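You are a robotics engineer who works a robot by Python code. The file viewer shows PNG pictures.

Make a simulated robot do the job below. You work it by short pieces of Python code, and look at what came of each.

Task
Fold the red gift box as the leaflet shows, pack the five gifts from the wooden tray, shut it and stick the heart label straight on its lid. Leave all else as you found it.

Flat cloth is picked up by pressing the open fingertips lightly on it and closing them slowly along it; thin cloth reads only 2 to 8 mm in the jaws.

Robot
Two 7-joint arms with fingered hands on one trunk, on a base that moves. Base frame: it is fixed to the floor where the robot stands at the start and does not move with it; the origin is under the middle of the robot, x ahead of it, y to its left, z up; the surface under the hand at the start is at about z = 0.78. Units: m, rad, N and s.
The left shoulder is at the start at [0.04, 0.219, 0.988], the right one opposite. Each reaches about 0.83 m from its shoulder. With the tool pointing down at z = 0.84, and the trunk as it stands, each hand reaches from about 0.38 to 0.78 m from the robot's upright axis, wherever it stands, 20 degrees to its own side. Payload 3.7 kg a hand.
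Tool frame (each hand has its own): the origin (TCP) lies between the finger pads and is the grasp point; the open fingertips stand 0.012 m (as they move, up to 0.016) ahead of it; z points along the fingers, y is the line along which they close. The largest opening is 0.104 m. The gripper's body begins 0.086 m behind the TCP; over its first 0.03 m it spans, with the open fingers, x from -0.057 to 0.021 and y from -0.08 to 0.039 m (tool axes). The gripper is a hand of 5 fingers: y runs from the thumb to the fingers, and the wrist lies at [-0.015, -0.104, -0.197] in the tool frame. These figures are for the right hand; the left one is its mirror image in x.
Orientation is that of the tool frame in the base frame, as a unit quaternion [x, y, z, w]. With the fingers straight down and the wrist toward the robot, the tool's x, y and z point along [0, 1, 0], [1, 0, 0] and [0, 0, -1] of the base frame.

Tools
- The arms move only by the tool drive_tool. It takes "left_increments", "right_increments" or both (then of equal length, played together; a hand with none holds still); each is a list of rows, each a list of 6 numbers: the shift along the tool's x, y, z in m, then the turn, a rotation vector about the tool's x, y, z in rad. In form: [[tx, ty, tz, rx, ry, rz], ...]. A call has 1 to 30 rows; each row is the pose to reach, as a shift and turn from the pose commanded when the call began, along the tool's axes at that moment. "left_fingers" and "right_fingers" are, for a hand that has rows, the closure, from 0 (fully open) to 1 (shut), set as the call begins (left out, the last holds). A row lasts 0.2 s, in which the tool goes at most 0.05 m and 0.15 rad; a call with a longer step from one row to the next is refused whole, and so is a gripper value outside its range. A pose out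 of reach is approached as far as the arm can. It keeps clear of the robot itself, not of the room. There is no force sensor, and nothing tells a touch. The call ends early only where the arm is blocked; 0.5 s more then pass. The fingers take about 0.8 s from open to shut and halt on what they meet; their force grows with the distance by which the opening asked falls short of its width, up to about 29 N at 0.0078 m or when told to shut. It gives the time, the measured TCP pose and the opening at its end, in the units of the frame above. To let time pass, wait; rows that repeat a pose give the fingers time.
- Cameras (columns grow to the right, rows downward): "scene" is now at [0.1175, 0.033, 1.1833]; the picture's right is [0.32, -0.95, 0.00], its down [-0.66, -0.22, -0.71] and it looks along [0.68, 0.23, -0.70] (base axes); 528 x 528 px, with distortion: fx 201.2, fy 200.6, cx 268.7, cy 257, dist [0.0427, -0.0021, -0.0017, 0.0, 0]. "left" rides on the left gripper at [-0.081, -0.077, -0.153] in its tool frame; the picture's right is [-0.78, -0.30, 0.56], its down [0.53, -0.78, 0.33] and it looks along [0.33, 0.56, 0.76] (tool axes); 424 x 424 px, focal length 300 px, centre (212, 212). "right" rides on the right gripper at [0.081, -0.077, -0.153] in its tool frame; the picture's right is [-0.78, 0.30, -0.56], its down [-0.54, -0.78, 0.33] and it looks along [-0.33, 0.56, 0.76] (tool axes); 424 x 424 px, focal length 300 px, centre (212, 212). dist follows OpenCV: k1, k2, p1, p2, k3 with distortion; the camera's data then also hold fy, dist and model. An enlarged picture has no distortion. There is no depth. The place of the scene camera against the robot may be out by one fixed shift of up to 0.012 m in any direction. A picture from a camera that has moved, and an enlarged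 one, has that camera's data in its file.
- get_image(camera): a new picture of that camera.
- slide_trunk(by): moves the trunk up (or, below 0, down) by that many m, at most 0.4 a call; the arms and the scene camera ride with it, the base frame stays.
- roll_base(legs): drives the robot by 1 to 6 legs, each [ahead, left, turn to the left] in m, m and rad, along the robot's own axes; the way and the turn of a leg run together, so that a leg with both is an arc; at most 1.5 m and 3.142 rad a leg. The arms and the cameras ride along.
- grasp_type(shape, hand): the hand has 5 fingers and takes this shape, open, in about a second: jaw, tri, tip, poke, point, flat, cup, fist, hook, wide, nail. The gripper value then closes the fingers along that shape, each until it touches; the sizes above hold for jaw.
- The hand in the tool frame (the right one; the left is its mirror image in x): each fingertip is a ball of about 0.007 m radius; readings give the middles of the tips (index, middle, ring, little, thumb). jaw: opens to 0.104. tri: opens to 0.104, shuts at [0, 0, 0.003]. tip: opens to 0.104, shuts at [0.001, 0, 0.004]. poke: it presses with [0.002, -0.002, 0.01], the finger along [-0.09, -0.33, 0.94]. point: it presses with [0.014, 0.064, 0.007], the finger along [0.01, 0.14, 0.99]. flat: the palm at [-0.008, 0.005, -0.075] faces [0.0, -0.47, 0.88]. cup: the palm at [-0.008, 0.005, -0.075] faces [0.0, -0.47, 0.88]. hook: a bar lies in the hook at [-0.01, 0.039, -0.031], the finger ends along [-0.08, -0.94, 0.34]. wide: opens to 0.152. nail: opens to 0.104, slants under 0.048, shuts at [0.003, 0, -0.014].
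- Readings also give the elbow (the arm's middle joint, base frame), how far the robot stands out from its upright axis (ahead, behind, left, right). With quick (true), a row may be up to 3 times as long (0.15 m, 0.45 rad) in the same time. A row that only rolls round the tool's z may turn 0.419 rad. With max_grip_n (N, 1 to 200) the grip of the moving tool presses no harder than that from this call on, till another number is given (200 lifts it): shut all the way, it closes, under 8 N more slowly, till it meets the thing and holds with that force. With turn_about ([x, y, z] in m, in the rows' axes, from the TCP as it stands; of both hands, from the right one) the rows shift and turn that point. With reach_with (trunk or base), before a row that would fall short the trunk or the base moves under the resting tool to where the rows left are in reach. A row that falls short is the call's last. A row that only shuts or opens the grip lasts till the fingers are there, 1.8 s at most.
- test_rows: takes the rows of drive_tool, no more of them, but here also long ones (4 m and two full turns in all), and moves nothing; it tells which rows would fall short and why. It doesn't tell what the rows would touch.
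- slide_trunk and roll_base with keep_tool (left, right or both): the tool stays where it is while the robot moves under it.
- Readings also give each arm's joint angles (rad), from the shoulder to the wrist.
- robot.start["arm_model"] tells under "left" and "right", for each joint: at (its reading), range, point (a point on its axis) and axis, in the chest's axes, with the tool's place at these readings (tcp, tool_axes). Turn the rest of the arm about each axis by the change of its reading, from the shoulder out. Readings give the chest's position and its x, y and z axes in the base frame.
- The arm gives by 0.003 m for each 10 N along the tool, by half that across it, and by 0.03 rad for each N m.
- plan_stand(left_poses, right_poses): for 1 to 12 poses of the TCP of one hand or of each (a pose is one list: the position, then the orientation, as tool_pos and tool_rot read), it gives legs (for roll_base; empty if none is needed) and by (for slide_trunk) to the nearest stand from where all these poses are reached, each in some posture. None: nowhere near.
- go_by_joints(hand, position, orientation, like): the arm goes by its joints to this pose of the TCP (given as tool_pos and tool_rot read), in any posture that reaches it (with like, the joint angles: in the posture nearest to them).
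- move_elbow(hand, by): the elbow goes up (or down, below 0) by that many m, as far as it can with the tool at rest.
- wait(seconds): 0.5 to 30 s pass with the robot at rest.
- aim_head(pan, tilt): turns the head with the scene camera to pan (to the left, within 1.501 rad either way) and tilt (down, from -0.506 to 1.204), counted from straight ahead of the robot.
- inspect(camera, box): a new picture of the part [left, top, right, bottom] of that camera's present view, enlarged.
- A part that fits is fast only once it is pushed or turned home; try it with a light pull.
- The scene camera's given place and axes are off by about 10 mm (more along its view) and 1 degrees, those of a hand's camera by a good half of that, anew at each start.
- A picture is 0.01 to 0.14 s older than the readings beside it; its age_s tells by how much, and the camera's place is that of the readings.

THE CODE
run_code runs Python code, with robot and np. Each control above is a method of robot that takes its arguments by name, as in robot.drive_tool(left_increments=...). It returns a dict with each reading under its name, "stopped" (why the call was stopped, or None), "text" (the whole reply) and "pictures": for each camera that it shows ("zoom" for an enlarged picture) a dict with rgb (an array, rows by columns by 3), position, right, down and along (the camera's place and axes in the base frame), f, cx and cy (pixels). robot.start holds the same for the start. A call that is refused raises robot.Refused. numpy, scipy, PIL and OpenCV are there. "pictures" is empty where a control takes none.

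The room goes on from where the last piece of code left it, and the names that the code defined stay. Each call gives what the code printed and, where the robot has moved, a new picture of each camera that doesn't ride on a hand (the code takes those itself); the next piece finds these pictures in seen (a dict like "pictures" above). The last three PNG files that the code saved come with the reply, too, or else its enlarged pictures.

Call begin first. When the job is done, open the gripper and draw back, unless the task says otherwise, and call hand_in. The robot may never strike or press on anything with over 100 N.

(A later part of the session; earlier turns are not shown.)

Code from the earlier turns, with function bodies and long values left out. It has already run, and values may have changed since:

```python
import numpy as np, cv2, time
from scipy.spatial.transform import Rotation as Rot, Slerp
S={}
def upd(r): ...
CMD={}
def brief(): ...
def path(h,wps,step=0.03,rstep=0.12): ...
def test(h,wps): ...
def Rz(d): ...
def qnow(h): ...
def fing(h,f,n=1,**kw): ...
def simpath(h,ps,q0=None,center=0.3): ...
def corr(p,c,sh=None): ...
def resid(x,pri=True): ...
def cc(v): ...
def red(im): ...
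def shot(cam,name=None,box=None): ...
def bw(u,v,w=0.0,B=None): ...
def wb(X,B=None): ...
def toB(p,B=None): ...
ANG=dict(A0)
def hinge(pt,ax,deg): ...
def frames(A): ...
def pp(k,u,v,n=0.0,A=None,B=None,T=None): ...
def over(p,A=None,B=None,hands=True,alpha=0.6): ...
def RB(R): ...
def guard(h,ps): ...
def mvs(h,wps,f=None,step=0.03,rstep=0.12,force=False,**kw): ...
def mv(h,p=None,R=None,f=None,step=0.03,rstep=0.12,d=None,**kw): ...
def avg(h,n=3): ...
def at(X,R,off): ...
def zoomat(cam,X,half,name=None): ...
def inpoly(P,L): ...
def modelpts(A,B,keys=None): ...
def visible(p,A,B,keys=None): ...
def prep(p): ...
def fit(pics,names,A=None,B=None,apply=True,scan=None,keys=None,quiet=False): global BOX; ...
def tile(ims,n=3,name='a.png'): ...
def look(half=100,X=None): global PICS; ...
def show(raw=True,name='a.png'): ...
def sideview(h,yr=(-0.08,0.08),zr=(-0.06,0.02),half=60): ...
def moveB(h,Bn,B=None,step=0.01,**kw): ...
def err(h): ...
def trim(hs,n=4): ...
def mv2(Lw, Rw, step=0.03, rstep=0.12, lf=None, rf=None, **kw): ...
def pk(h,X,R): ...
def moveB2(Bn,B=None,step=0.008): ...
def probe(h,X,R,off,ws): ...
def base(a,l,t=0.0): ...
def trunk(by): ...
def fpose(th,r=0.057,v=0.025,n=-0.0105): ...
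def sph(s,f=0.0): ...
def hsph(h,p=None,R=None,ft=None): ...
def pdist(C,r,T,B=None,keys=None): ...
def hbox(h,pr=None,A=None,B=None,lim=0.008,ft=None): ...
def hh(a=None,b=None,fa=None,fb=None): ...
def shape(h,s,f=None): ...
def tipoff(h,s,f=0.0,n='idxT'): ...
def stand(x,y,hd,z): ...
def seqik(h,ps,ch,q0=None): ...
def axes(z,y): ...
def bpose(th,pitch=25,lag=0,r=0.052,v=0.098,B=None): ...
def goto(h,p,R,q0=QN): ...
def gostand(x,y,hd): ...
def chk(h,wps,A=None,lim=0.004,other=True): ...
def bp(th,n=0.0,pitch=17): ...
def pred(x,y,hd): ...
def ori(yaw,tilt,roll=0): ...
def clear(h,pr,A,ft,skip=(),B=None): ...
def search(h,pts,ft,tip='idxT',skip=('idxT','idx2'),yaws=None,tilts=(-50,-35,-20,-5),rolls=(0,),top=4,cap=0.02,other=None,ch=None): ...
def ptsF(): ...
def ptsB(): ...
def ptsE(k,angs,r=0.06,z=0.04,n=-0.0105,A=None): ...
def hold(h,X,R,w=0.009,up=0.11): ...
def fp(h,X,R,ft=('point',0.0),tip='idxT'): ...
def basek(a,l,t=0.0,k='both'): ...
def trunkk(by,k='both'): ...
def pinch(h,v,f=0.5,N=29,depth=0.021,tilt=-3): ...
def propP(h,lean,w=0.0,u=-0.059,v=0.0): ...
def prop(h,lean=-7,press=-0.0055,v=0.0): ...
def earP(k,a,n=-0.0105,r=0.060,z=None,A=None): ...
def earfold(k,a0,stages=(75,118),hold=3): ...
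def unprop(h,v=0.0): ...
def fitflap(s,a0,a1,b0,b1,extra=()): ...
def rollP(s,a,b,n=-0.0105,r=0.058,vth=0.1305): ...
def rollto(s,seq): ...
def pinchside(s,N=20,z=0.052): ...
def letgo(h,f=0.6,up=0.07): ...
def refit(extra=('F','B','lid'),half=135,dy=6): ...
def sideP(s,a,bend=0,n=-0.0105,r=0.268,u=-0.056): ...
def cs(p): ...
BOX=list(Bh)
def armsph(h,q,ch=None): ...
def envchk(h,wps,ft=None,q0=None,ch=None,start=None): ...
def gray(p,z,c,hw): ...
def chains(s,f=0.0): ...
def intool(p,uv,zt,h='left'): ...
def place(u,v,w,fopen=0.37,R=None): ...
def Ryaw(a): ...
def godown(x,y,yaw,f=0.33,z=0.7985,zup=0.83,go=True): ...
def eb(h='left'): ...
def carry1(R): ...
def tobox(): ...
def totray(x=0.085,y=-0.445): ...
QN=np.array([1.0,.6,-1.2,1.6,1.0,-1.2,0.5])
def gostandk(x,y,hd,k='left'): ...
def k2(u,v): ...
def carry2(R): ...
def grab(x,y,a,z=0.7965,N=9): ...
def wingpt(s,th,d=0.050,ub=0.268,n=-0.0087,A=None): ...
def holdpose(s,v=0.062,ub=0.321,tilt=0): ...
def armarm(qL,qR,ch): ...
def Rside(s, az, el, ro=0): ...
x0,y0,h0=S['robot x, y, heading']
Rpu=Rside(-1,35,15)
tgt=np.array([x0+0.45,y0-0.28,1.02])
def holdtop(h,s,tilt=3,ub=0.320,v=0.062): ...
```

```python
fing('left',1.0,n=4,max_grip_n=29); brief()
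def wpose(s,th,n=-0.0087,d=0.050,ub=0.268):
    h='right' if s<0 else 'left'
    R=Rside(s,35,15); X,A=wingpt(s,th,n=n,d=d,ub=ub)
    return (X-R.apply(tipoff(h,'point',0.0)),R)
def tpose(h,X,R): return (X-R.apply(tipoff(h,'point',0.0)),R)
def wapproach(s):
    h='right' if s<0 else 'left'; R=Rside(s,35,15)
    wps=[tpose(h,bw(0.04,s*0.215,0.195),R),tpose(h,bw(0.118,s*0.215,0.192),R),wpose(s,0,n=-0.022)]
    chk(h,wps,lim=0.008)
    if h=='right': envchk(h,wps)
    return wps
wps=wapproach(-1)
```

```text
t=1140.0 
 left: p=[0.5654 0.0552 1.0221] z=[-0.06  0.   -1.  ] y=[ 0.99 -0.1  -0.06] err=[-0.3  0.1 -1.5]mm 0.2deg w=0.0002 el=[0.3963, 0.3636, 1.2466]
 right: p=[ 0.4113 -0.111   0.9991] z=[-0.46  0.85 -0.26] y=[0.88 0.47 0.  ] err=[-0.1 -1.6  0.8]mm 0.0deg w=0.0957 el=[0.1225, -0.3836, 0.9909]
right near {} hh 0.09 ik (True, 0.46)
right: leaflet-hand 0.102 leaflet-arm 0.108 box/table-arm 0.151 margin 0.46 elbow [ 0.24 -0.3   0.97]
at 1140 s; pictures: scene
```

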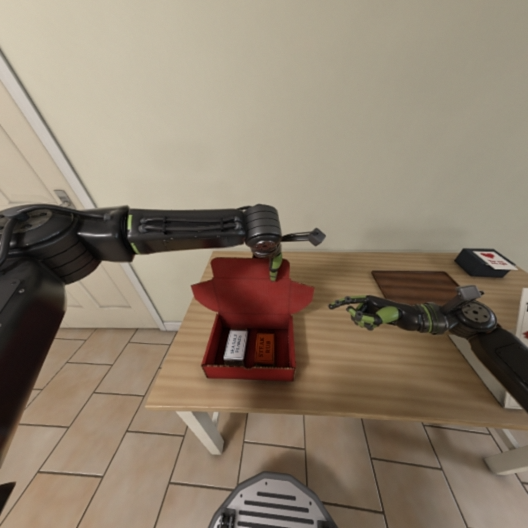

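```python
mvs('right',wps,step=0.025); trim('right',2)
refit(extra=('B','lid','tuck'))
show(raw=False)
```

```text
fit {'x': 479.4, 'y': 119.2, 'yaw': -2.1, 'B': 86.1, 'lid': 3.1, 'tuck': -2.8} inl 0.91
at 1144 s; pictures: scene, a.png
```

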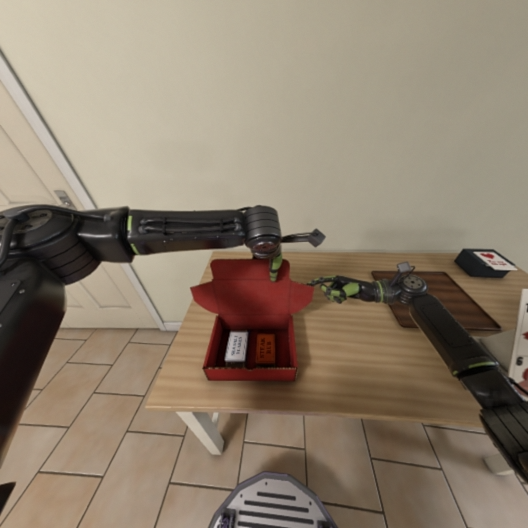

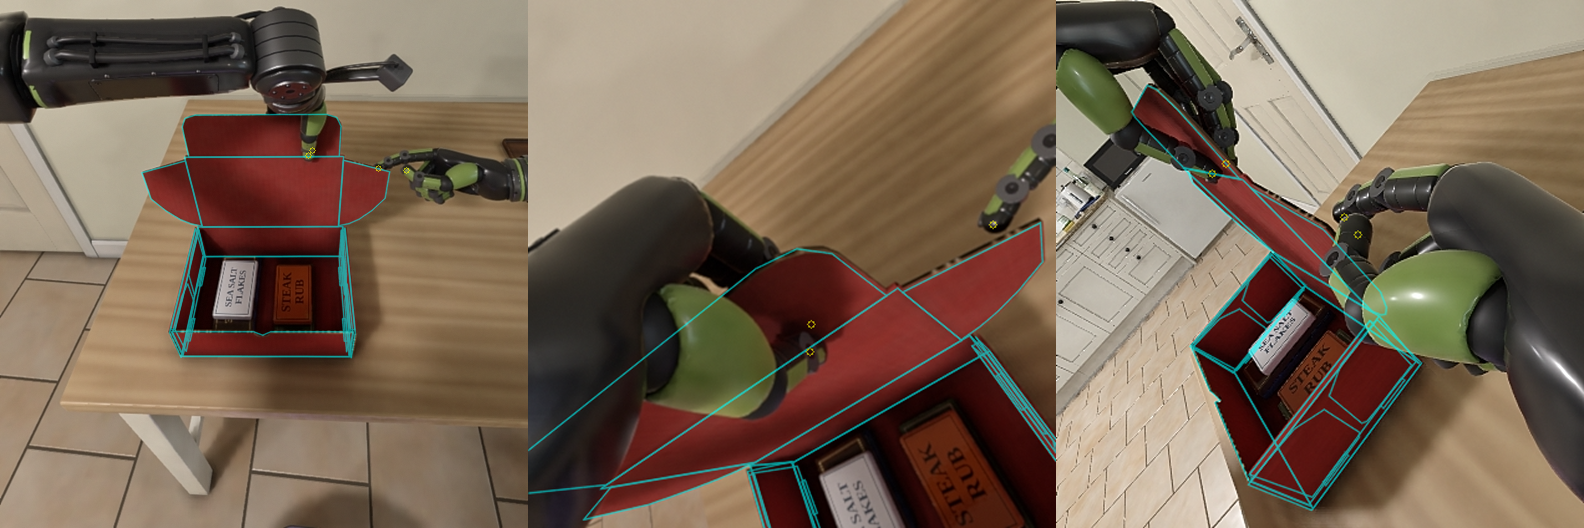

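```python
def wsweep(s,a0,a1,step=0.008):
    h='right' if s<0 else 'left'
    n=max(1,int(abs(a1-a0)/8))
    mvs(h,[wpose(s,a) for a in np.linspace(a0,a1,n+1)],step=step)
wsweep(-1,0,45)
brief()
ANG['wR']=45
refit(extra=('lid','tuck','wR'))
show(raw=False)
```

```text
t=1145.9 
 left: p=[0.5649 0.0552 1.0222] z=[-0.06  0.   -1.  ] y=[ 0.99 -0.1  -0.05] err=[-0.8  0.1 -1.4]mm 0.3deg w=0.0001 el=[0.397, 0.3673, 1.248]
 right: p=[ 0.481  -0.0728  0.9611] z=[-0.52  0.81 -0.26] y=[0.84 0.54 0.  ] err=[2.  0.9 2.2]mm 0.1deg w=0.0 el=[0.2041, -0.3256, 0.9753]
fit {'x': 474.7, 'y': 120.1, 'yaw': -2.3, 'lid': 1.7, 'tuck': -2.5, 'wR': 38.4} inl 0.92
at 1146 s; pictures: scene, a.png
```

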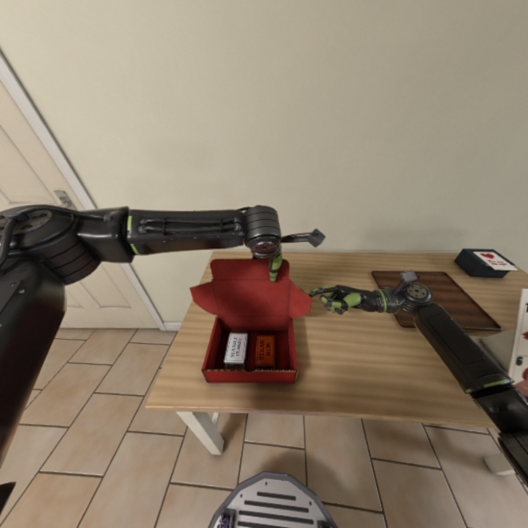

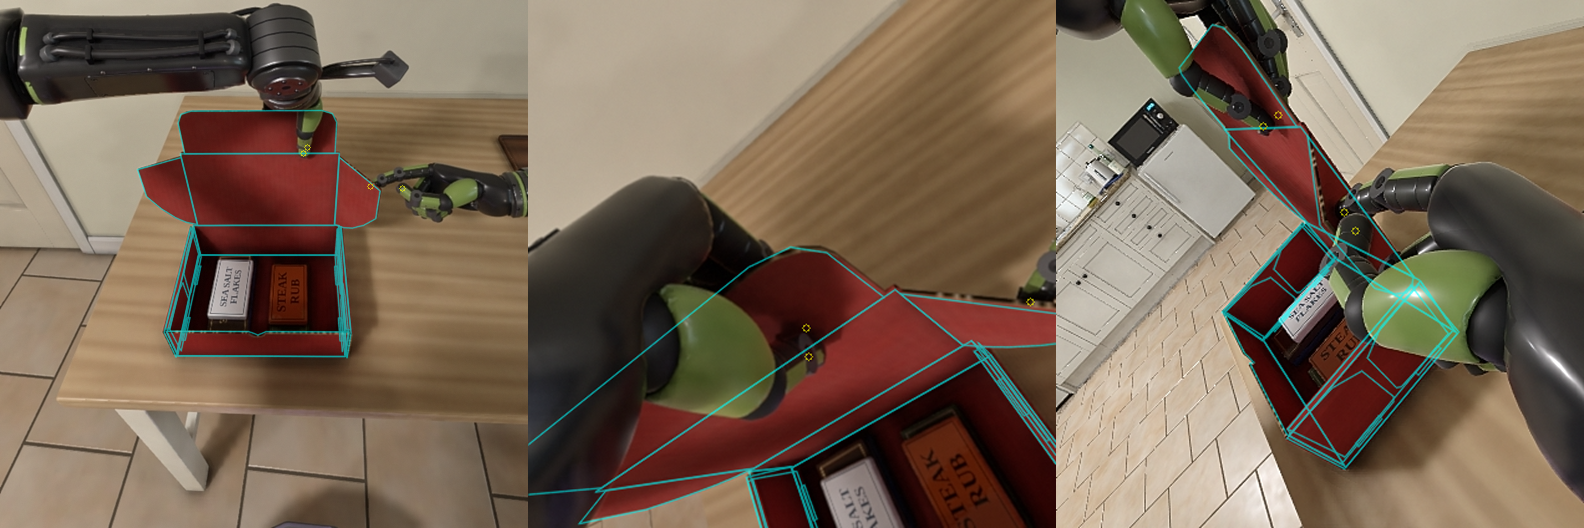

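```python
wsweep(-1,45,92)
ANG['wR']=86
refit(extra=('lid','tuck','wR'))
a=ANG['wR']
print(wb(CMD['right'][0]+CMD['right'][1].apply(tipoff('right','point',0.0))).round(4), wb(wingpt(-1,a)[0]).round(4))
show(raw=False)
```

```text
fit {'x': 473.7, 'y': 120.2, 'yaw': -2.0, 'lid': 1.5, 'tuck': -2.7, 'wR': 86.4} inl 0.91
[ 0.0381 -0.1172  0.194 ] [ 0.0391 -0.1218  0.1941]
at 1148 s; pictures: scene, a.png
```

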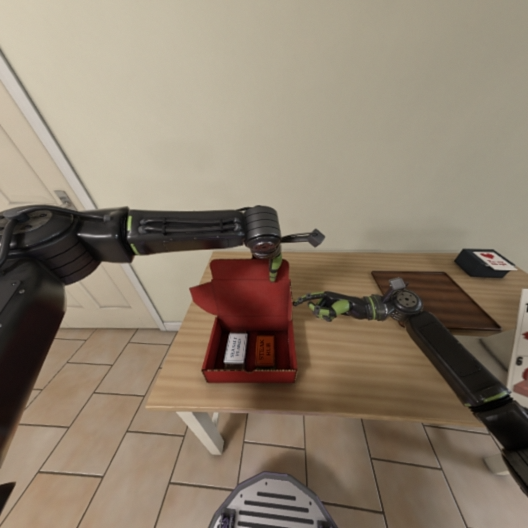

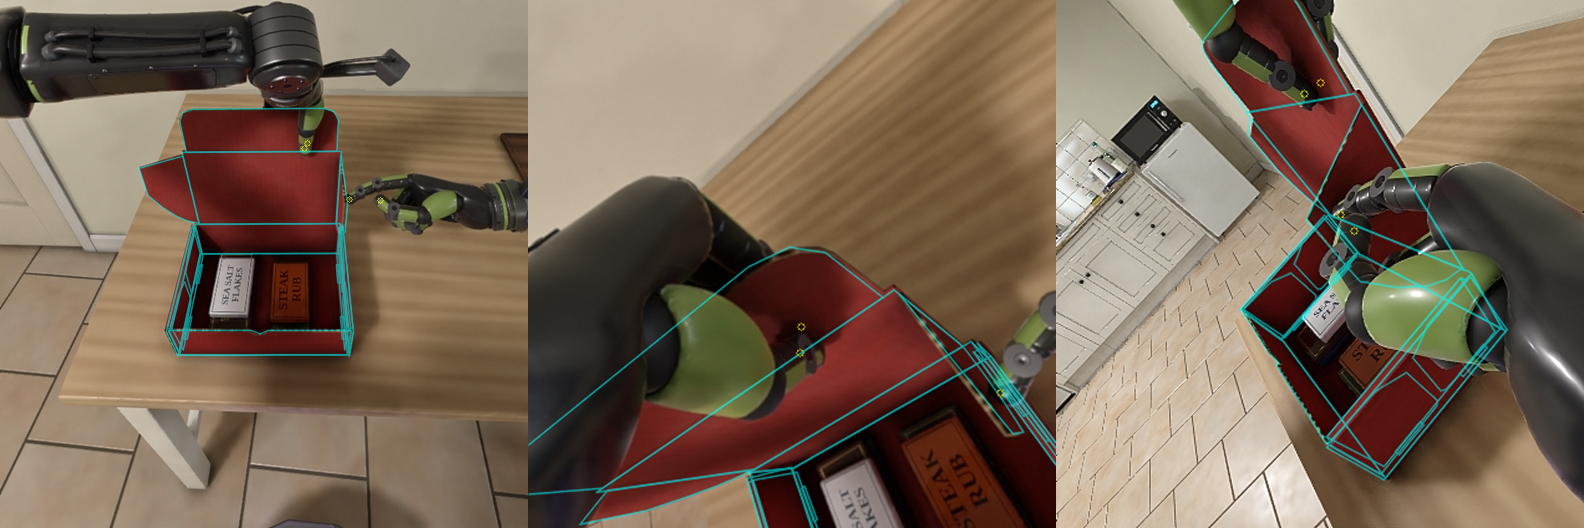

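```python
wsweep(-1,92,120)
upd(robot.wait(seconds=2))
ANG['wR']=114
refit(extra=('lid','tuck','wR'))
show(raw=False,name='b.png')
mvs('right',[wpose(-1,a,n=n) for a,n in ((105,-0.0087),(90,-0.011),(80,-0.02),(75,-0.035))],step=0.012)
upd(robot.wait(seconds=1))
ANG['wR']=86
refit(extra=('lid','tuck','wR'))
show(raw=False)
```

```text
fit {'x': 475.3, 'y': 118.5, 'yaw': -1.2, 'lid': 1.9, 'tuck': -2.4, 'wR': 116.3} inl 0.91
fit {'x': 475.3, 'y': 118.3, 'yaw': 0.4, 'lid': 2.7, 'tuck': -2.8, 'wR': 84.9} inl 0.95
at 1155 s; pictures: scene, b.png, a.png
```

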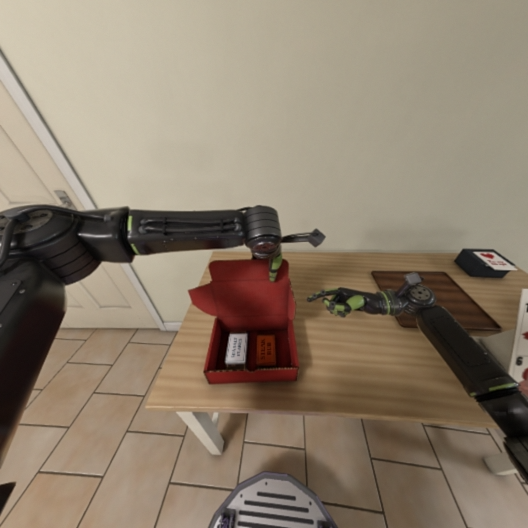

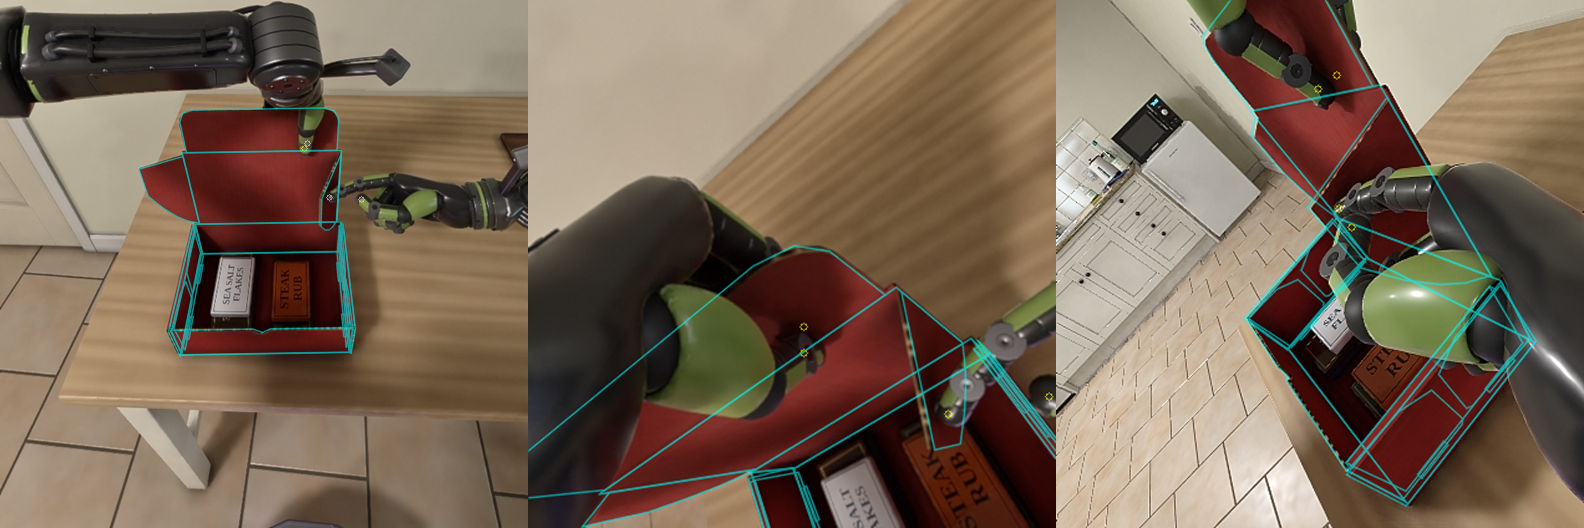

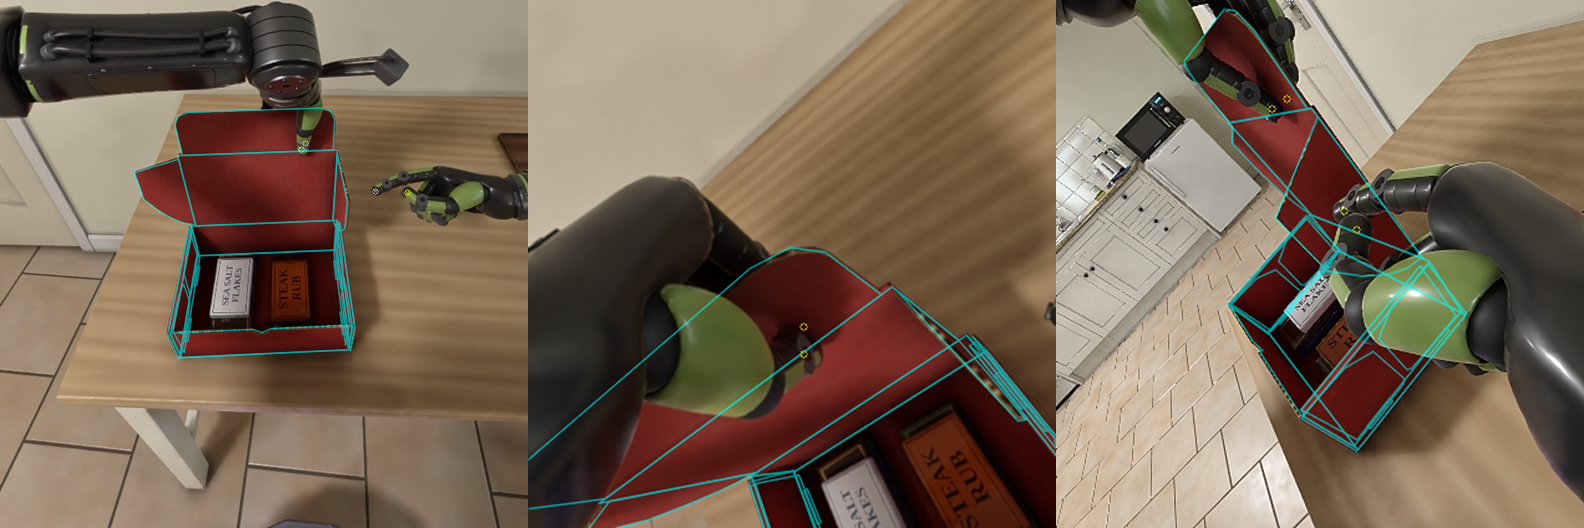

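```python
fing('left',0.55,n=2)
P,Rh=CMD['left']; zt=Rh.apply([0,0,1])
mvs('left',[(P-0.10*zt,Rh)],step=0.02)
RpL=Rside(1,35,15)
wL=[(np.array([0.47,0.22,1.14]),ori(-20,-3)),(np.array([0.42,0.34,1.0]),RpL)]
wR=[(np.array([0.44,-0.10,1.06]),Rside(-1,10,35)),(np.array([0.47,0.02,1.135]),ori(0,0))]
print(simpath('left',path('left',wL))[:2] if False else '', chk('left',wL,lim=0.02))
```

```text
left near {} hh 0.173 ik (True, 0.05)
 {}
at 1159 s; pictures: scene
```

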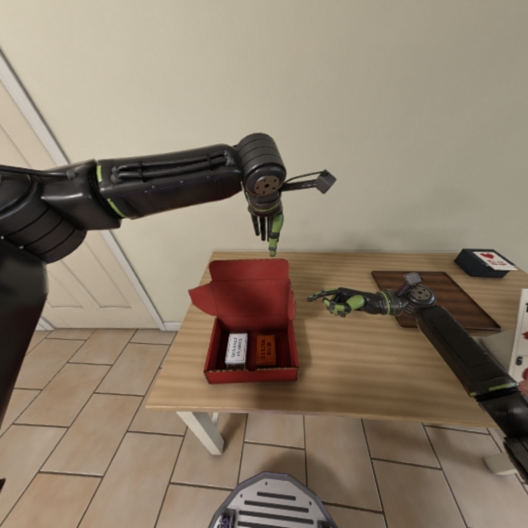

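```python
PR,RR=CMD['right']
mv2([(np.array([0.49,0.14,1.14]),ori(-15,-3))],[(PR+[-0.06,-0.07,0.05],RR)])
gostand(0.02,0.16,0)
brief(); print(qnow('right').round(2),qnow('left').round(2))
wL=[(np.array([0.47,0.30,1.08]),Rot.from_rotvec(0.5*(RpL*CMD['left'][1].inv()).as_rotvec())*CMD['left'][1]),(np.array([0.43,0.36,1.0]),RpL)]
chk('left',wL,lim=0.02)
chk('right',wR,lim=0.02)
```

```text
base None [0.024, 0.1613, -0.005]
t=1162.2 
 left: p=[0.4699 0.2601 1.1391] z=[ 0.06 -0.01 -1.  ] y=[ 0.99 -0.15  0.06] err=[0. 0. 0.]mm 0.0deg w=0.0463 el=[0.2801, 0.5758, 1.291]
 right: p=[ 0.4187 -0.0351  1.0095] z=[-0.62  0.74 -0.26] y=[ 0.77  0.64 -0.  ] err=[0. 0. 0.]mm 0.0deg w=0.0001 el=[0.1734, -0.2977, 1.0002]
[ 0.48  0.85 -0.35  1.56  2.26 -1.43  0.08] [ 2.02  0.75 -1.55  2.1   1.36 -1.44  1.24]
left near {} hh 0.254 ik (True, 0.42)
right near {} hh 0.032 ik (True, 0.37)
at 1162 s; pictures: scene
```

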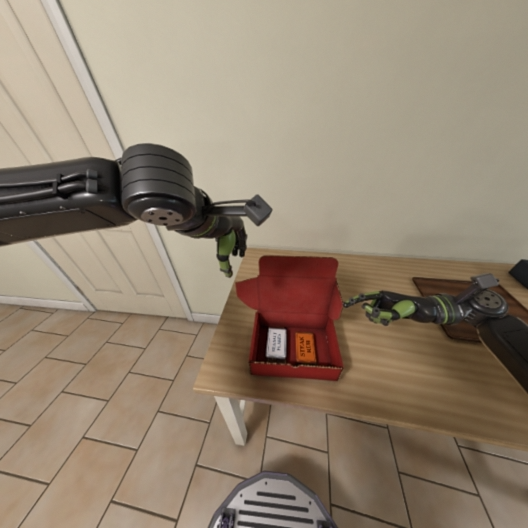

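```python
robot.aim_head(pan=-0.08,tilt=0.65)
mvs('left',wL); shape('left','point',0.0)
mvs('right',wR[:1]); shape('right','jaw',0.55)
mvs('right',wR[1:])
refit(extra=('lid','tuck','wR','wL'))
print(qnow('right').round(2),qnow('left').round(2))
P,Rh=holdpose(1,ub=0.320,tilt=3)
print(simpath('right',path('right',[(P-0.1*Rh.apply([0,0,1]),Rh),(P,Rh)]))[0:1])
holdtop('right',1)
look(125); show(raw=False)
```

```text
fit {'x': 476.2, 'y': 117.7, 'yaw': 0.2, 'lid': 2.7, 'tuck': -2.1, 'wR': 84.0, 'wL': 0.0} inl 0.94
[ 1.56  0.67 -1.01  2.07  1.17 -1.89  1.18] [ 0.94  1.17 -1.22  1.54  2.8  -1.12 -0.32]
(True,)
right near {} hh 0.135 ik (True, 0.33)
{}
at 1181 s; pictures: scene, a.png
```

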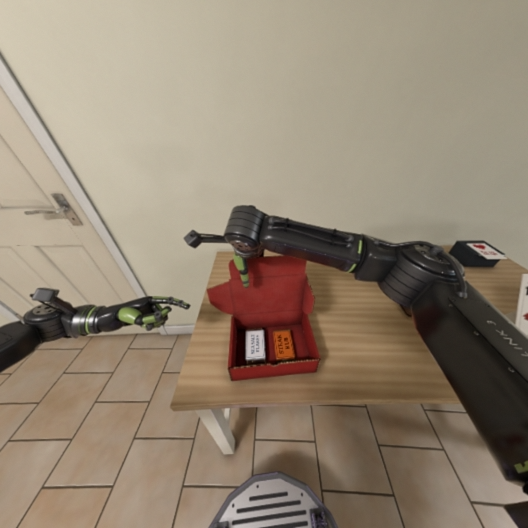

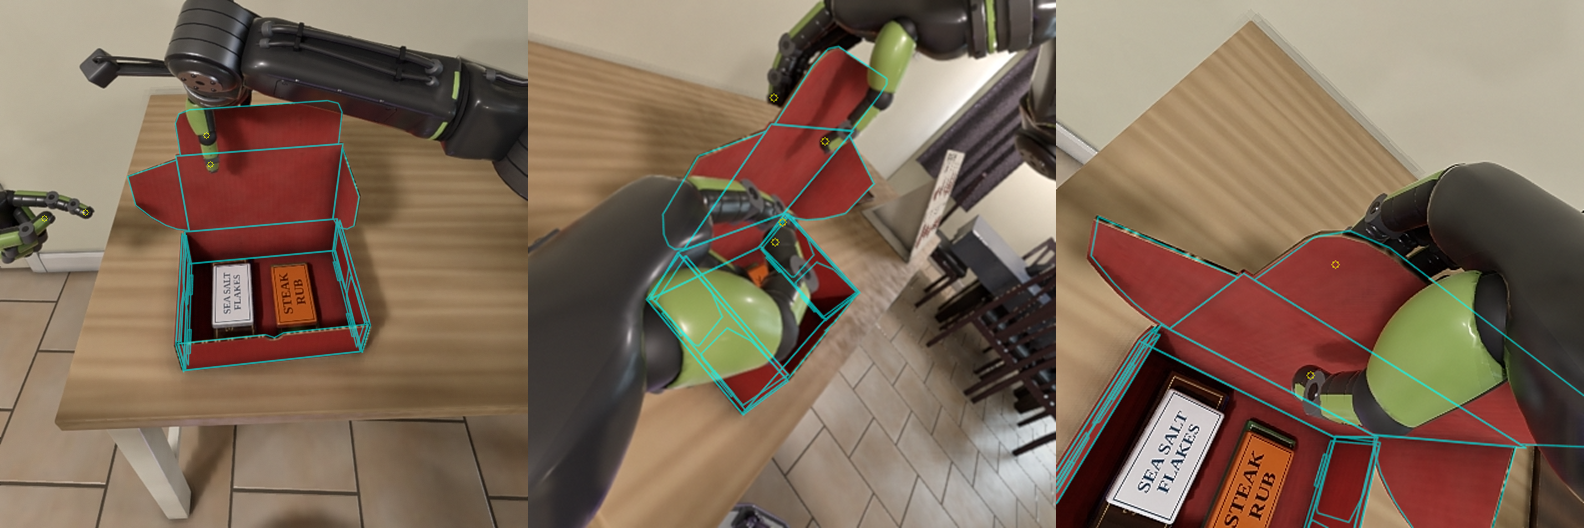

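```python
fing('right',1.0,n=4,max_grip_n=29)
refit(extra=('lid','tuck'))
wps=wapproach(1)
ps=path('left',wps+[wpose(1,a) for a in (0,30,60,90,120)])
r=simpath('left',ps); print(r[0],r[1:] if len(str(r[1:]))<300 else r[-1])
print(np.array([j['range'] for j in robot.start['arm_model']['left']['joints']]) if 'joints' in robot.start['arm_model']['left'] else robot.start['arm_model']['left'].keys())
```

```text
fit {'x': 474.4, 'y': 119.6, 'yaw': -0.1, 'lid': 4.0, 'tuck': -1.0} inl 0.89
left near {} hh 0.089 ik (True, 0.3)
True (0.32, array([ 0.4704,  0.5367, -0.3323,  1.4974,  1.9269, -1.3286,  0.1299]))
dict_keys(['at', 'range', 'point', 'axis', 'slides', 'tcp', 'tool_axes'])
at 1184 s; pictures: scene, 1514_zoom.png
```

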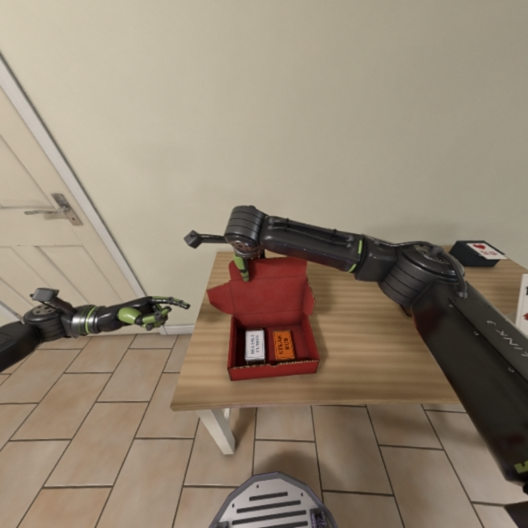

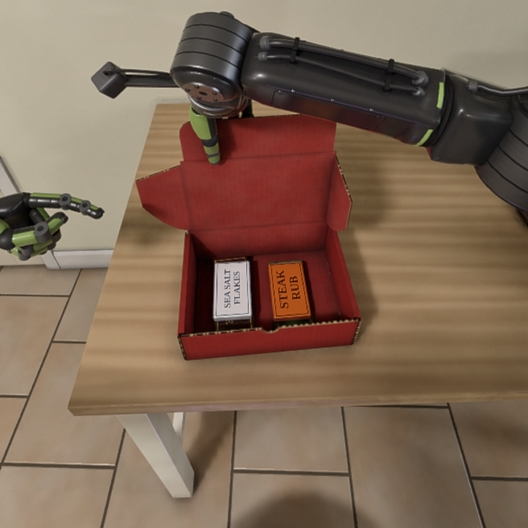

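```python
mvs('left',wps,step=0.025); trim('left',2)
refit(extra=('lid','tuck'))
wsweep(1,0,45)
ANG['wL']=40
refit(extra=('lid','tuck','wL'))
show(raw=False)
```

```text
fit {'x': 468.8, 'y': 124.5, 'yaw': -3.3, 'lid': 3.0, 'tuck': -0.1} inl 0.9
fit {'x': 465.1, 'y': 122.0, 'yaw': -1.6, 'lid': 1.6, 'tuck': -0.6, 'wL': 36.4} inl 0.89
at 1190 s; pictures: scene, a.png
```

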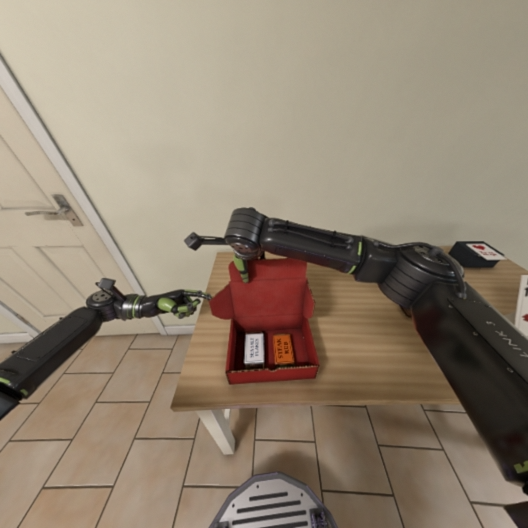

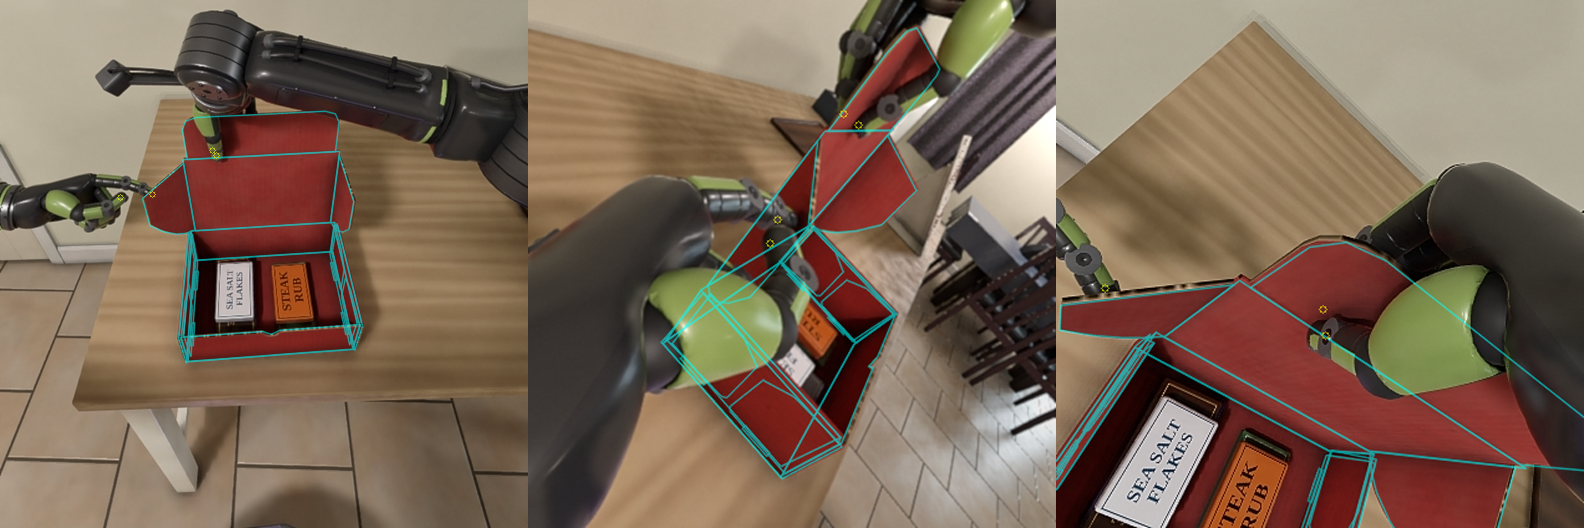

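```python
wsweep(1,45,92)
ANG['wL']=86
refit(extra=('lid','tuck','wL'))
if 75<ANG['wL']<95:
    wsweep(1,92,121)
    upd(robot.wait(seconds=2))
    ANG['wL']=115
    refit(extra=('lid','tuck','wL'))
    show(raw=False,name='b.png')
    mvs('left',[wpose(1,a,n=n) for a,n in ((105,-0.0087),(90,-0.011),(80,-0.02),(75,-0.035))],step=0.012)
    upd(robot.wait(seconds=1))
    ANG['wL']=85
    refit(extra=('lid','tuck','wL','wR'))
show(raw=False)
```

```text
fit {'x': 463.8, 'y': 121.0, 'yaw': -1.8, 'lid': 1.1, 'tuck': -0.3, 'wL': 87.1} inl 0.96
fit {'x': 463.3, 'y': 121.9, 'yaw': -2.4, 'lid': 1.1, 'tuck': 0.3, 'wL': 116.4} inl 0.92
fit {'x': 463.6, 'y': 124.4, 'yaw': -3.7, 'lid': 1.2, 'tuck': 0.6, 'wL': 84.8, 'wR': 84.0} inl 0.94
at 1199 s; pictures: scene, b.png, a.png
```

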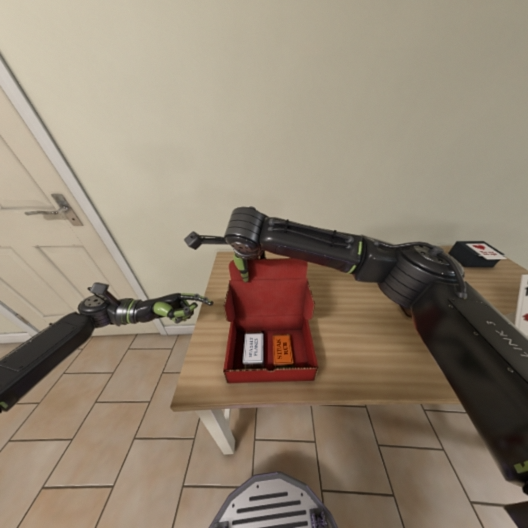

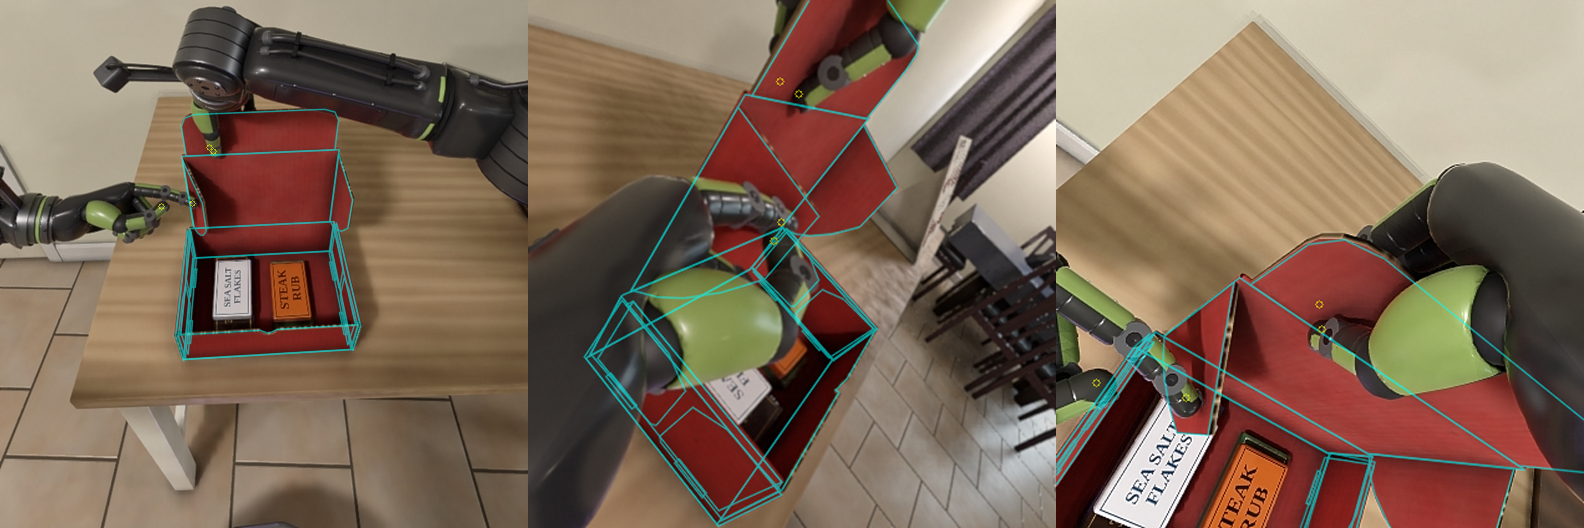

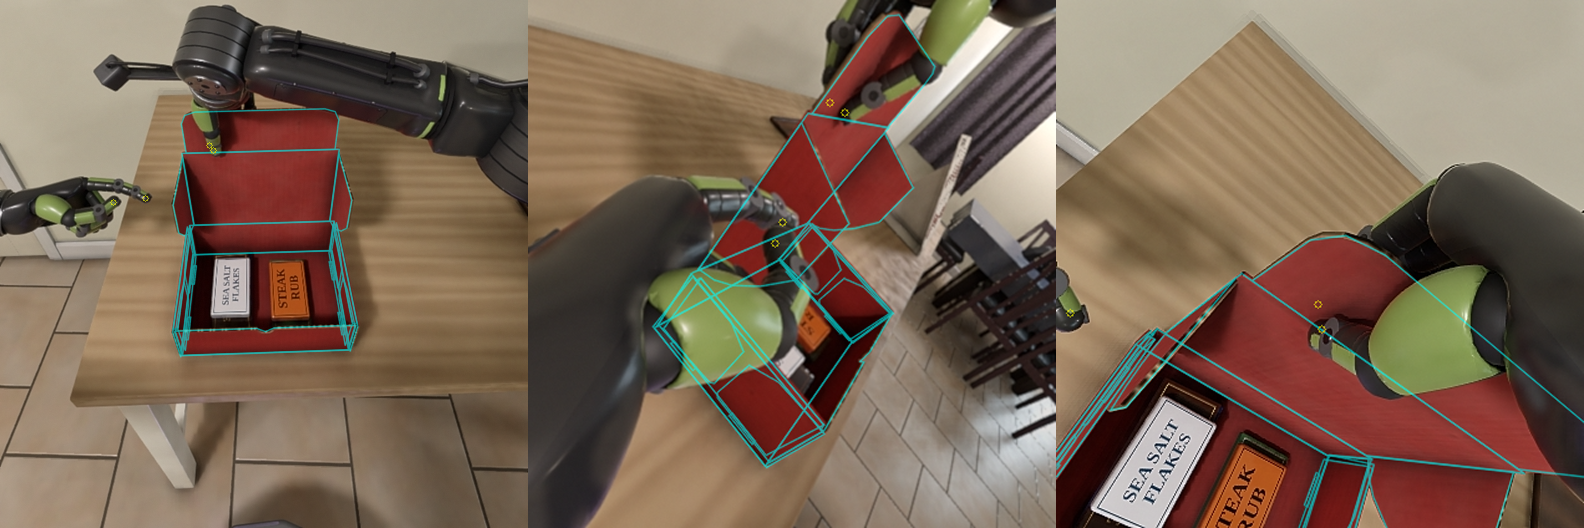

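```python
def tuckpt(th,r=0.052,v=0.07,n=-0.0087,A=None):
    A=dict(A or ANG); A['tuck']=th
    return pp('tuck',0.310+r,v,n,A),A
ch=stand(0.024,0.161,0,1.18)
XH=pp('wL',0.266,0.110+0.048,0.0)
print(wb(XH).round(4))
resH=[]
for sh in ('tip','tri','jaw'):
  for sgn in (-1,1):
    for el in (-20,0,15,30,45):   # pitch of z below horizontal
      for az in (0,):
        wy=np.radians(ANG['wL']-90)*-1   # wing direction offset
        z=np.array([np.cos(np.radians(el)),0,-np.sin(np.radians(el))]); y=np.array([0,sgn,0.0])
        R=Rz(BOX[2]-5+az)*Rot.from_matrix(np.c_[np.cross(y,z),y,z])
        out={}
        for th in (0,90,116):
            A=dict(ANG,tuck=th)
            for k,v_ in hbox('left',(XH,R),A=A,ft=(sh,1.0),lim=0.02).items():
                if k!='wL' and (k not in out or v_[0]<out[k][0]): out[k]=v_
        r=seqik('left',[(XH,R)],ch,qnow('left'))
        r2=seqik('left',[(XH,R)],ch,QN)
        print(sh,sgn,el,out,None if r is None else (round(r[0],2),r[1][0][0].round(1)),None if r2 is None else round(r2[0],2))
```

```text
[0.0412 0.1144 0.1923]
tip -1 -20 {'tuck': (13, 'idx2')} (0.04, array([ 0.1,  0.5, -0.5,  1.9,  2.8, -0.3,  2.2])) 0.59
tip -1 0 {'tuck': (11, 'mid1')} (0.39, array([ 0.3,  0.8, -0.7,  2.1,  0.1, -0.2, -0.9])) 0.39
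tip -1 15 {'tuck': (2, 'lit1')} (0.32, array([ 0.5,  0.9, -0.9,  2.2,  0.4, -0.4, -0.8])) 0.32
tip -1 30 {'tuck': (-3, 'ring1')} (0.34, array([ 0.8,  0.9, -1. ,  2.2,  0.8, -0.6, -0.8])) 0.34
tip -1 45 {'tuck': (-6, 'ring1')} (0.43, array([ 1. ,  0.8, -1. ,  2.1,  1.1, -0.8, -0.9])) 0.43
Traceback (most recent call last):
  File "code172", line 23, in <module>
    print(sh,sgn,el,out,None if r is None else (round(r[0],2),r[1][0][0].round(1)),None if r2 is None else round(r2[0],2))
                                                              ~~~~^^^
IndexError: list index out of range
at 1199 s; pictures: none, as the robot has not moved
```

```python
def Rhold(sgn,el,az=0):
    z=np.array([np.cos(np.radians(el)),0,-np.sin(np.radians(el))]); y=np.array([0,sgn,0.0])
    return Rz(BOX[2]-5+az)*Rot.from_matrix(np.c_[np.cross(y,z),y,z])
def sq(h,ps,ch,q):
    r=seqik(h,ps,ch,q)
    return None if (r is None or len(r[1])<len(ps)) else r
for sh in ('tip','tri','jaw'):
  for sgn in (-1,1):
    for el in (-10,0,10,20,35):
        R=Rhold(sgn,el)
        out={}
        for th in (30,60,75,90,105,116):
            A=dict(ANG,tuck=th)
            for k,v_ in hbox('left',(XH,R),A=A,ft=(sh,1.0),lim=0.02).items():
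                if k!='wL' and (k not in out or v_[0]<out[k][0]): out[k]=v_
        r=sq('left',[(XH,R)],ch,qnow('left'))
        r2=sq('left',[(XH,R)],ch,QN)
        print(sh,sgn,el,out,None if r is None else (round(r[0],2),r[1][0][0].round(1)),None if r2 is None else round(r2[0],2))
```

```text
tip -1 -10 {'tuck': (12, 'idx2')} (0.47, array([ 0.2,  0.7, -0.7,  2. , -0. ,  0. , -1. ])) 0.47
tip -1 0 {'tuck': (10, 'ring1')} (0.39, array([ 0.3,  0.8, -0.7,  2.1,  0.1, -0.2, -0.9])) 0.39
tip -1 10 {'tuck': (5, 'ring1')} (0.34, array([ 0.4,  0.8, -0.8,  2.2,  0.3, -0.4, -0.9])) 0.34
tip -1 20 {'tuck': (-1, 'lit1')} (0.32, array([ 0.6,  0.9, -0.9,  2.2,  0.5, -0.5, -0.8])) 0.32
tip -1 35 {'tuck': (-5, 'mid1')} (0.36, array([ 0.9,  0.9, -1. ,  2.2,  0.9, -0.7, -0.8])) 0.36
tip 1 -10 {'tuck': (10, 'th2')} (0.42, array([ 0.1,  0. , -0.8,  1.8,  1.6,  1.3, -0.1])) None
tip 1 0 {'tuck': (8, 'th2')} (0.4, array([ 0.1, -0. , -0.8,  1.9,  1.7,  1.3, -0.4])) 0.27
tip 1 10 {'tuck': (6, 'th2')} (0.35, array([ 0.1, -0. , -0.8,  2. ,  1.9,  1.4, -0.7])) 0.32
tip 1 20 {'tuck': (4, 'th2')} (0.29, array([ 0.1, -0.1, -0.7,  2. ,  2. ,  1.5, -0.9])) 0.28
tip 1 35 {'tuck': (0, 'th2')} (0.17, array([ 0.2, -0.2, -0.7,  2. ,  2.1,  1.7, -1.2])) 0.19
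tri -1 -10 {'tuck': (-1, 'mid2')} (0.47, array([ 0.2,  0.7, -0.7,  2. , -0. ,  0. , -1. ])) 0.47
tri -1 0 {'tuck': (-2, 'mid2')} (0.39, array([ 0.3,  0.8, -0.7,  2.1,  0.1, -0.2, -0.9])) 0.39
tri -1 10 {'tuck': (-4, 'mid1')} (0.34, array([ 0.4,  0.8, -0.8,  2.2,  0.3, -0.4, -0.9])) 0.34
tri -1 20 {'tuck': (-7, 'mid1')} (0.32, array([ 0.6,  0.9, -0.9,  2.2,  0.5, -0.5, -0.8])) 0.32
tri -1 35 {'tuck': (-7, 'mid1')} (0.36, array([ 0.9,  0.9, -1. ,  2.2,  0.9, -0.7, -0.8])) 0.36
tri 1 -10 {'tuck': (10, 'th2')} (0.42, array([ 0.1,  0. , -0.8,  1.8,  1.6,  1.3, -0.1])) None
tri 1 0 {'tuck': (8, 'th2')} (0.4, array([ 0.1, -0. , -0.8,  1.9,  1.7,  1.3, -0.4])) 0.27
tri 1 10 {'tuck': (6, 'th2')} (0.35, array([ 0.1, -0. , -0.8,  2. ,  1.9,  1.4, -0.7])) 0.32
tri 1 20 {'tuck': (4, 'th2')} (0.29, array([ 0.1, -0.1, -0.7,  2. ,  2. ,  1.5, -0.9])) 0.28
tri 1 35 {'tuck': (0, 'th2')} (0.17, array([ 0.2, -0.2, -0.7,  2. ,  2.1,  1.7, -1.2])) 0.19
jaw -1 -10 {'tuck': (-2, 'ring2')} (0.47, array([ 0.2,  0.7, -0.7,  2. , -0. ,  0. , -1. ])) 0.47
jaw -1 0 {'tuck': (-5, 'ring2')} (0.39, array([ 0.3,  0.8, -0.7,  2.1,  0.1, -0.2, -0.9])) 0.39
jaw -1 10 {'tuck': (-7, 'ring1')} (0.34, array([ 0.4,  0.8, -0.8,  2.2,  0.3, -0.4, -0.9])) 0.34
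jaw -1 20 {'tuck': (-7, 'lit2')} (0.32, array([ 0.6,  0.9, -0.9,  2.2,  0.5, -0.5, -0.8])) 0.32
jaw -1 35 {'tuck': (-7, 'lit2')} (0.36, array([ 0.9,  0.9, -1. ,  2.2,  0.9, -0.7, -0.8])) 0.36
jaw 1 -10 {'tuck': (10, 'th2')} (0.42, array([ 0.1,  0. , -0.8,  1.8,  1.6,  1.3, -0.1])) None
jaw 1 0 {'tuck': (8, 'th2')} (0.4, array([ 0.1, -0. , -0.8,  1.9,  1.7,  1.3, -0.4])) 0.27
jaw 1 10 {'tuck': (6, 'th2')} (0.35, array([ 0.1, -0. , -0.8,  2. ,  1.9,  1.4, -0.7])) 0.32
jaw 1 20 {'tuck': (4, 'th2')} (0.29, array([ 0.1, -0.1, -0.7,  2. ,  2. ,  1.5, -0.9])) 0.28
jaw 1 35 {'tuck': (0, 'th2')} (0.17, array([ 0.2, -0.2, -0.7,  2. ,  2.1,  1.7, -1.2])) 0.19
at 1199 s; pictures: none, as the robot has not moved
```

```python
XH=pp('wL',0.263,0.110+0.047,0.0); RH=Rhold(1,2)
for st in [(0.024,0.161,0),(0.0,0.16,0),(0.0,0.08,0),(-0.03,0.08,0),(-0.03,0.02,0)]:
    ch=stand(*st,1.18)
    r=sq('left',[(XH-0.07*RH.apply([0,0,1]),RH),(XH,RH)],ch,np.array([0.1,0,-0.8,1.9,1.7,1.3,-0.4]))
    print(st,None if r is None else (round(r[0],2),r[1][0],r[1][1]))
ch=stand(0.0,0.10,0,1.18)
qL=sq('left',[(XH,RH)],ch,np.array([0.1,0,-0.8,1.9,1.7,1.3,-0.4]))[1][0][0]
res=[]; ft=('point',0.0); off=tipoff('right',*ft)
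for yaw in (0,25,50,75,90):
  for tilt in (-30,-15,0,15,30):
    for ro in (-30,-15,0,15,30):
        R=ori(yaw,tilt,ro)
        ps=[];c=9;m=9
        for th in (0,30,60,90,118):
            X,A=tuckpt(th)
            pr=(X-R.apply(off),R); ps.append(pr)
            cc_=clear('right',pr,A,ft,skip=('idxT','idx2'))
            c=min(c,cc_[0] if isinstance(cc_,tuple) else cc_)
            m=min(m,hh((XH,RH),pr,('jaw',1.0),ft))
        if c<0.002 or m<0.005: continue
        r=sq('right',ps,ch,qnow('right'))
        if r is None: continue
        aa=min(armarm(qL,q[0],ch) for q in r[1])
        res.append((yaw,tilt,ro,round(c,4),m,round(r[0],2),round(aa,3),R.apply([0,0,1]).round(2)))
res.sort(key=lambda t:-min(t[3],0.008)-min(t[4],0.02)*0.3-min(t[5],0.4)*0.02)
for t in res[:15]: print(t)
```

```text
(0.024, 0.161, 0) (0.39, (array([-0.1127,  0.0214, -0.829 ,  2.0773,  1.6387,  1.3268, -0.4561]), array([0.0408, 0.3717, 0.8638])), (array([ 0.0942, -0.0151, -0.7771,  1.8881,  1.7681,  1.3258, -0.4365]), array([0.1071, 0.3609, 0.8667])))
(0.0, 0.16, 0) (0.38, (array([-0.0436,  0.0171, -0.8002,  2.0298,  1.6955,  1.3223, -0.4597]), array([0.0391, 0.3698, 0.8631])), (array([ 0.1602, -0.0172, -0.7563,  1.8251,  1.8129,  1.3164, -0.4237]), array([0.1039, 0.3595, 0.8703])))
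(0.0, 0.08, 0) (0.33, (array([-0.1514,  0.1509, -0.5957,  2.1843,  1.8287,  1.1721, -0.4748]), array([0.0079, 0.3352, 0.8666])), (array([ 0.0494,  0.0929, -0.5583,  1.9793,  1.9118,  1.147 , -0.476 ]), array([0.0716, 0.3175, 0.8653])))
(-0.03, 0.08, 0) (0.4, (array([-0.066 ,  0.1327, -0.5668,  2.1098,  1.8817,  1.1571, -0.4865]), array([0.005 , 0.33  , 0.8646])), (array([ 0.1316,  0.0799, -0.5387,  1.8873,  1.9465,  1.1288, -0.4656]), array([0.0677, 0.3138, 0.8689])))
(-0.03, 0.02, 0) (0.34, (array([-0.1313,  0.2308, -0.4022,  2.1777,  2.0141,  1.0539, -0.4903]), array([-0.0134,  0.3036,  0.8705])), (array([ 0.0688,  0.1537, -0.3842,  1.9573,  2.0521,  1.0073, -0.505 ]), array([0.0492, 0.2798, 0.8683])))
(25, 30, 15, 0.0082, 0.03, 0.44, 0.255, array([-0.55,  0.03, -0.84]))
(50, 15, 15, 0.0058, 0.03, 0.57, 0.251, array([-0.36, -0.01, -0.93]))
(0, 30, 15, 0.0053, 0.03, 0.52, 0.235, array([-0.48,  0.26, -0.84]))
(25, 30, 30, 0.0049, 0.03, 0.5, 0.258, array([-0.62,  0.22, -0.75]))
(25, 30, 0, 0.0061, 0.03, 0.29, 0.247, array([-0.47, -0.18, -0.87]))
(25, 15, 15, 0.0033, 0.03, 0.65, 0.217, array([-0.33,  0.14, -0.93]))
(0, 30, 0, 0.0054, 0.03, 0.28, 0.24, array([-0.5 ,  0.03, -0.87]))
(50, 30, 0, 0.0052, 0.03, 0.24, 0.254, array([-0.35, -0.36, -0.87]))
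(25, 30, -15, 0.0038, 0.03, 0.12, 0.233, array([-0.38, -0.39, -0.84]))
at 1199 s; pictures: none, as the robot has not moved
```

```python
fing('right',0.55,n=2)
P,Rh=CMD['right']; zt=Rh.apply([0,0,1])
mvs('right',[(P-0.10*zt,Rh)],step=0.02)
RT=ori(25,30,15)
wR=[(np.array([0.53,0.02,1.15]),RT)]
chk('right',wR,lim=0.02)
mvs('right',wR); shape('right','point',0.0)
PL,RL=CMD['left']
mvs('left',[(PL+[-0.04,0.07,0.02],RL)])
gostand(-0.01,0.10,0)
shape('left','jaw',0.55)
refit(extra=('lid','tuck','wL','wR'))
XH=pp('wL',0.263,0.110+0.047,0.0); RH=Rhold(1,2)
from scipy.spatial.transform import Slerp
def slerp(R0,R1,t): return Rot.from_rotvec(t*(R1*R0.inv()).as_rotvec())*R0
PL,RL=CMD['left']
wL=[(np.array([0.40,0.33,0.98]),slerp(RL,RH,0.5)),(XH-0.09*RH.apply([0,0,1]),RH)]
chk('left',wL,lim=0.02); print(simpath('left',path('left',wL)))
print(test('left',wL))
```

```text
right near {} hh 0.175 ik (True, 0.37)
base None [-0.0125, 0.0931, -0.006]
fit {'x': 464.1, 'y': 123.4, 'yaw': -3.5, 'lid': 1.3, 'tuck': 0.5, 'wL': 85.4, 'wR': 84.0} inl 0.9
left near {} hh 0.276 ik (True, 0.04)
(True, 0.04, array([-0.3094, -0.1102, -0.4677,  2.1629, -1.4898, -0.9037,  2.6462]))
every row is in reach
left fingertips at the last pose, as now bent (base frame): [[0.434, 0.279, 0.977], [0.433, 0.279, 0.96], [0.429, 0.28, 0.944], [0.417, 0.284, 0.929], [0.424, 0.218, 0.971]]
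at 1212 s; pictures: scene, 1559_zoom.png
```

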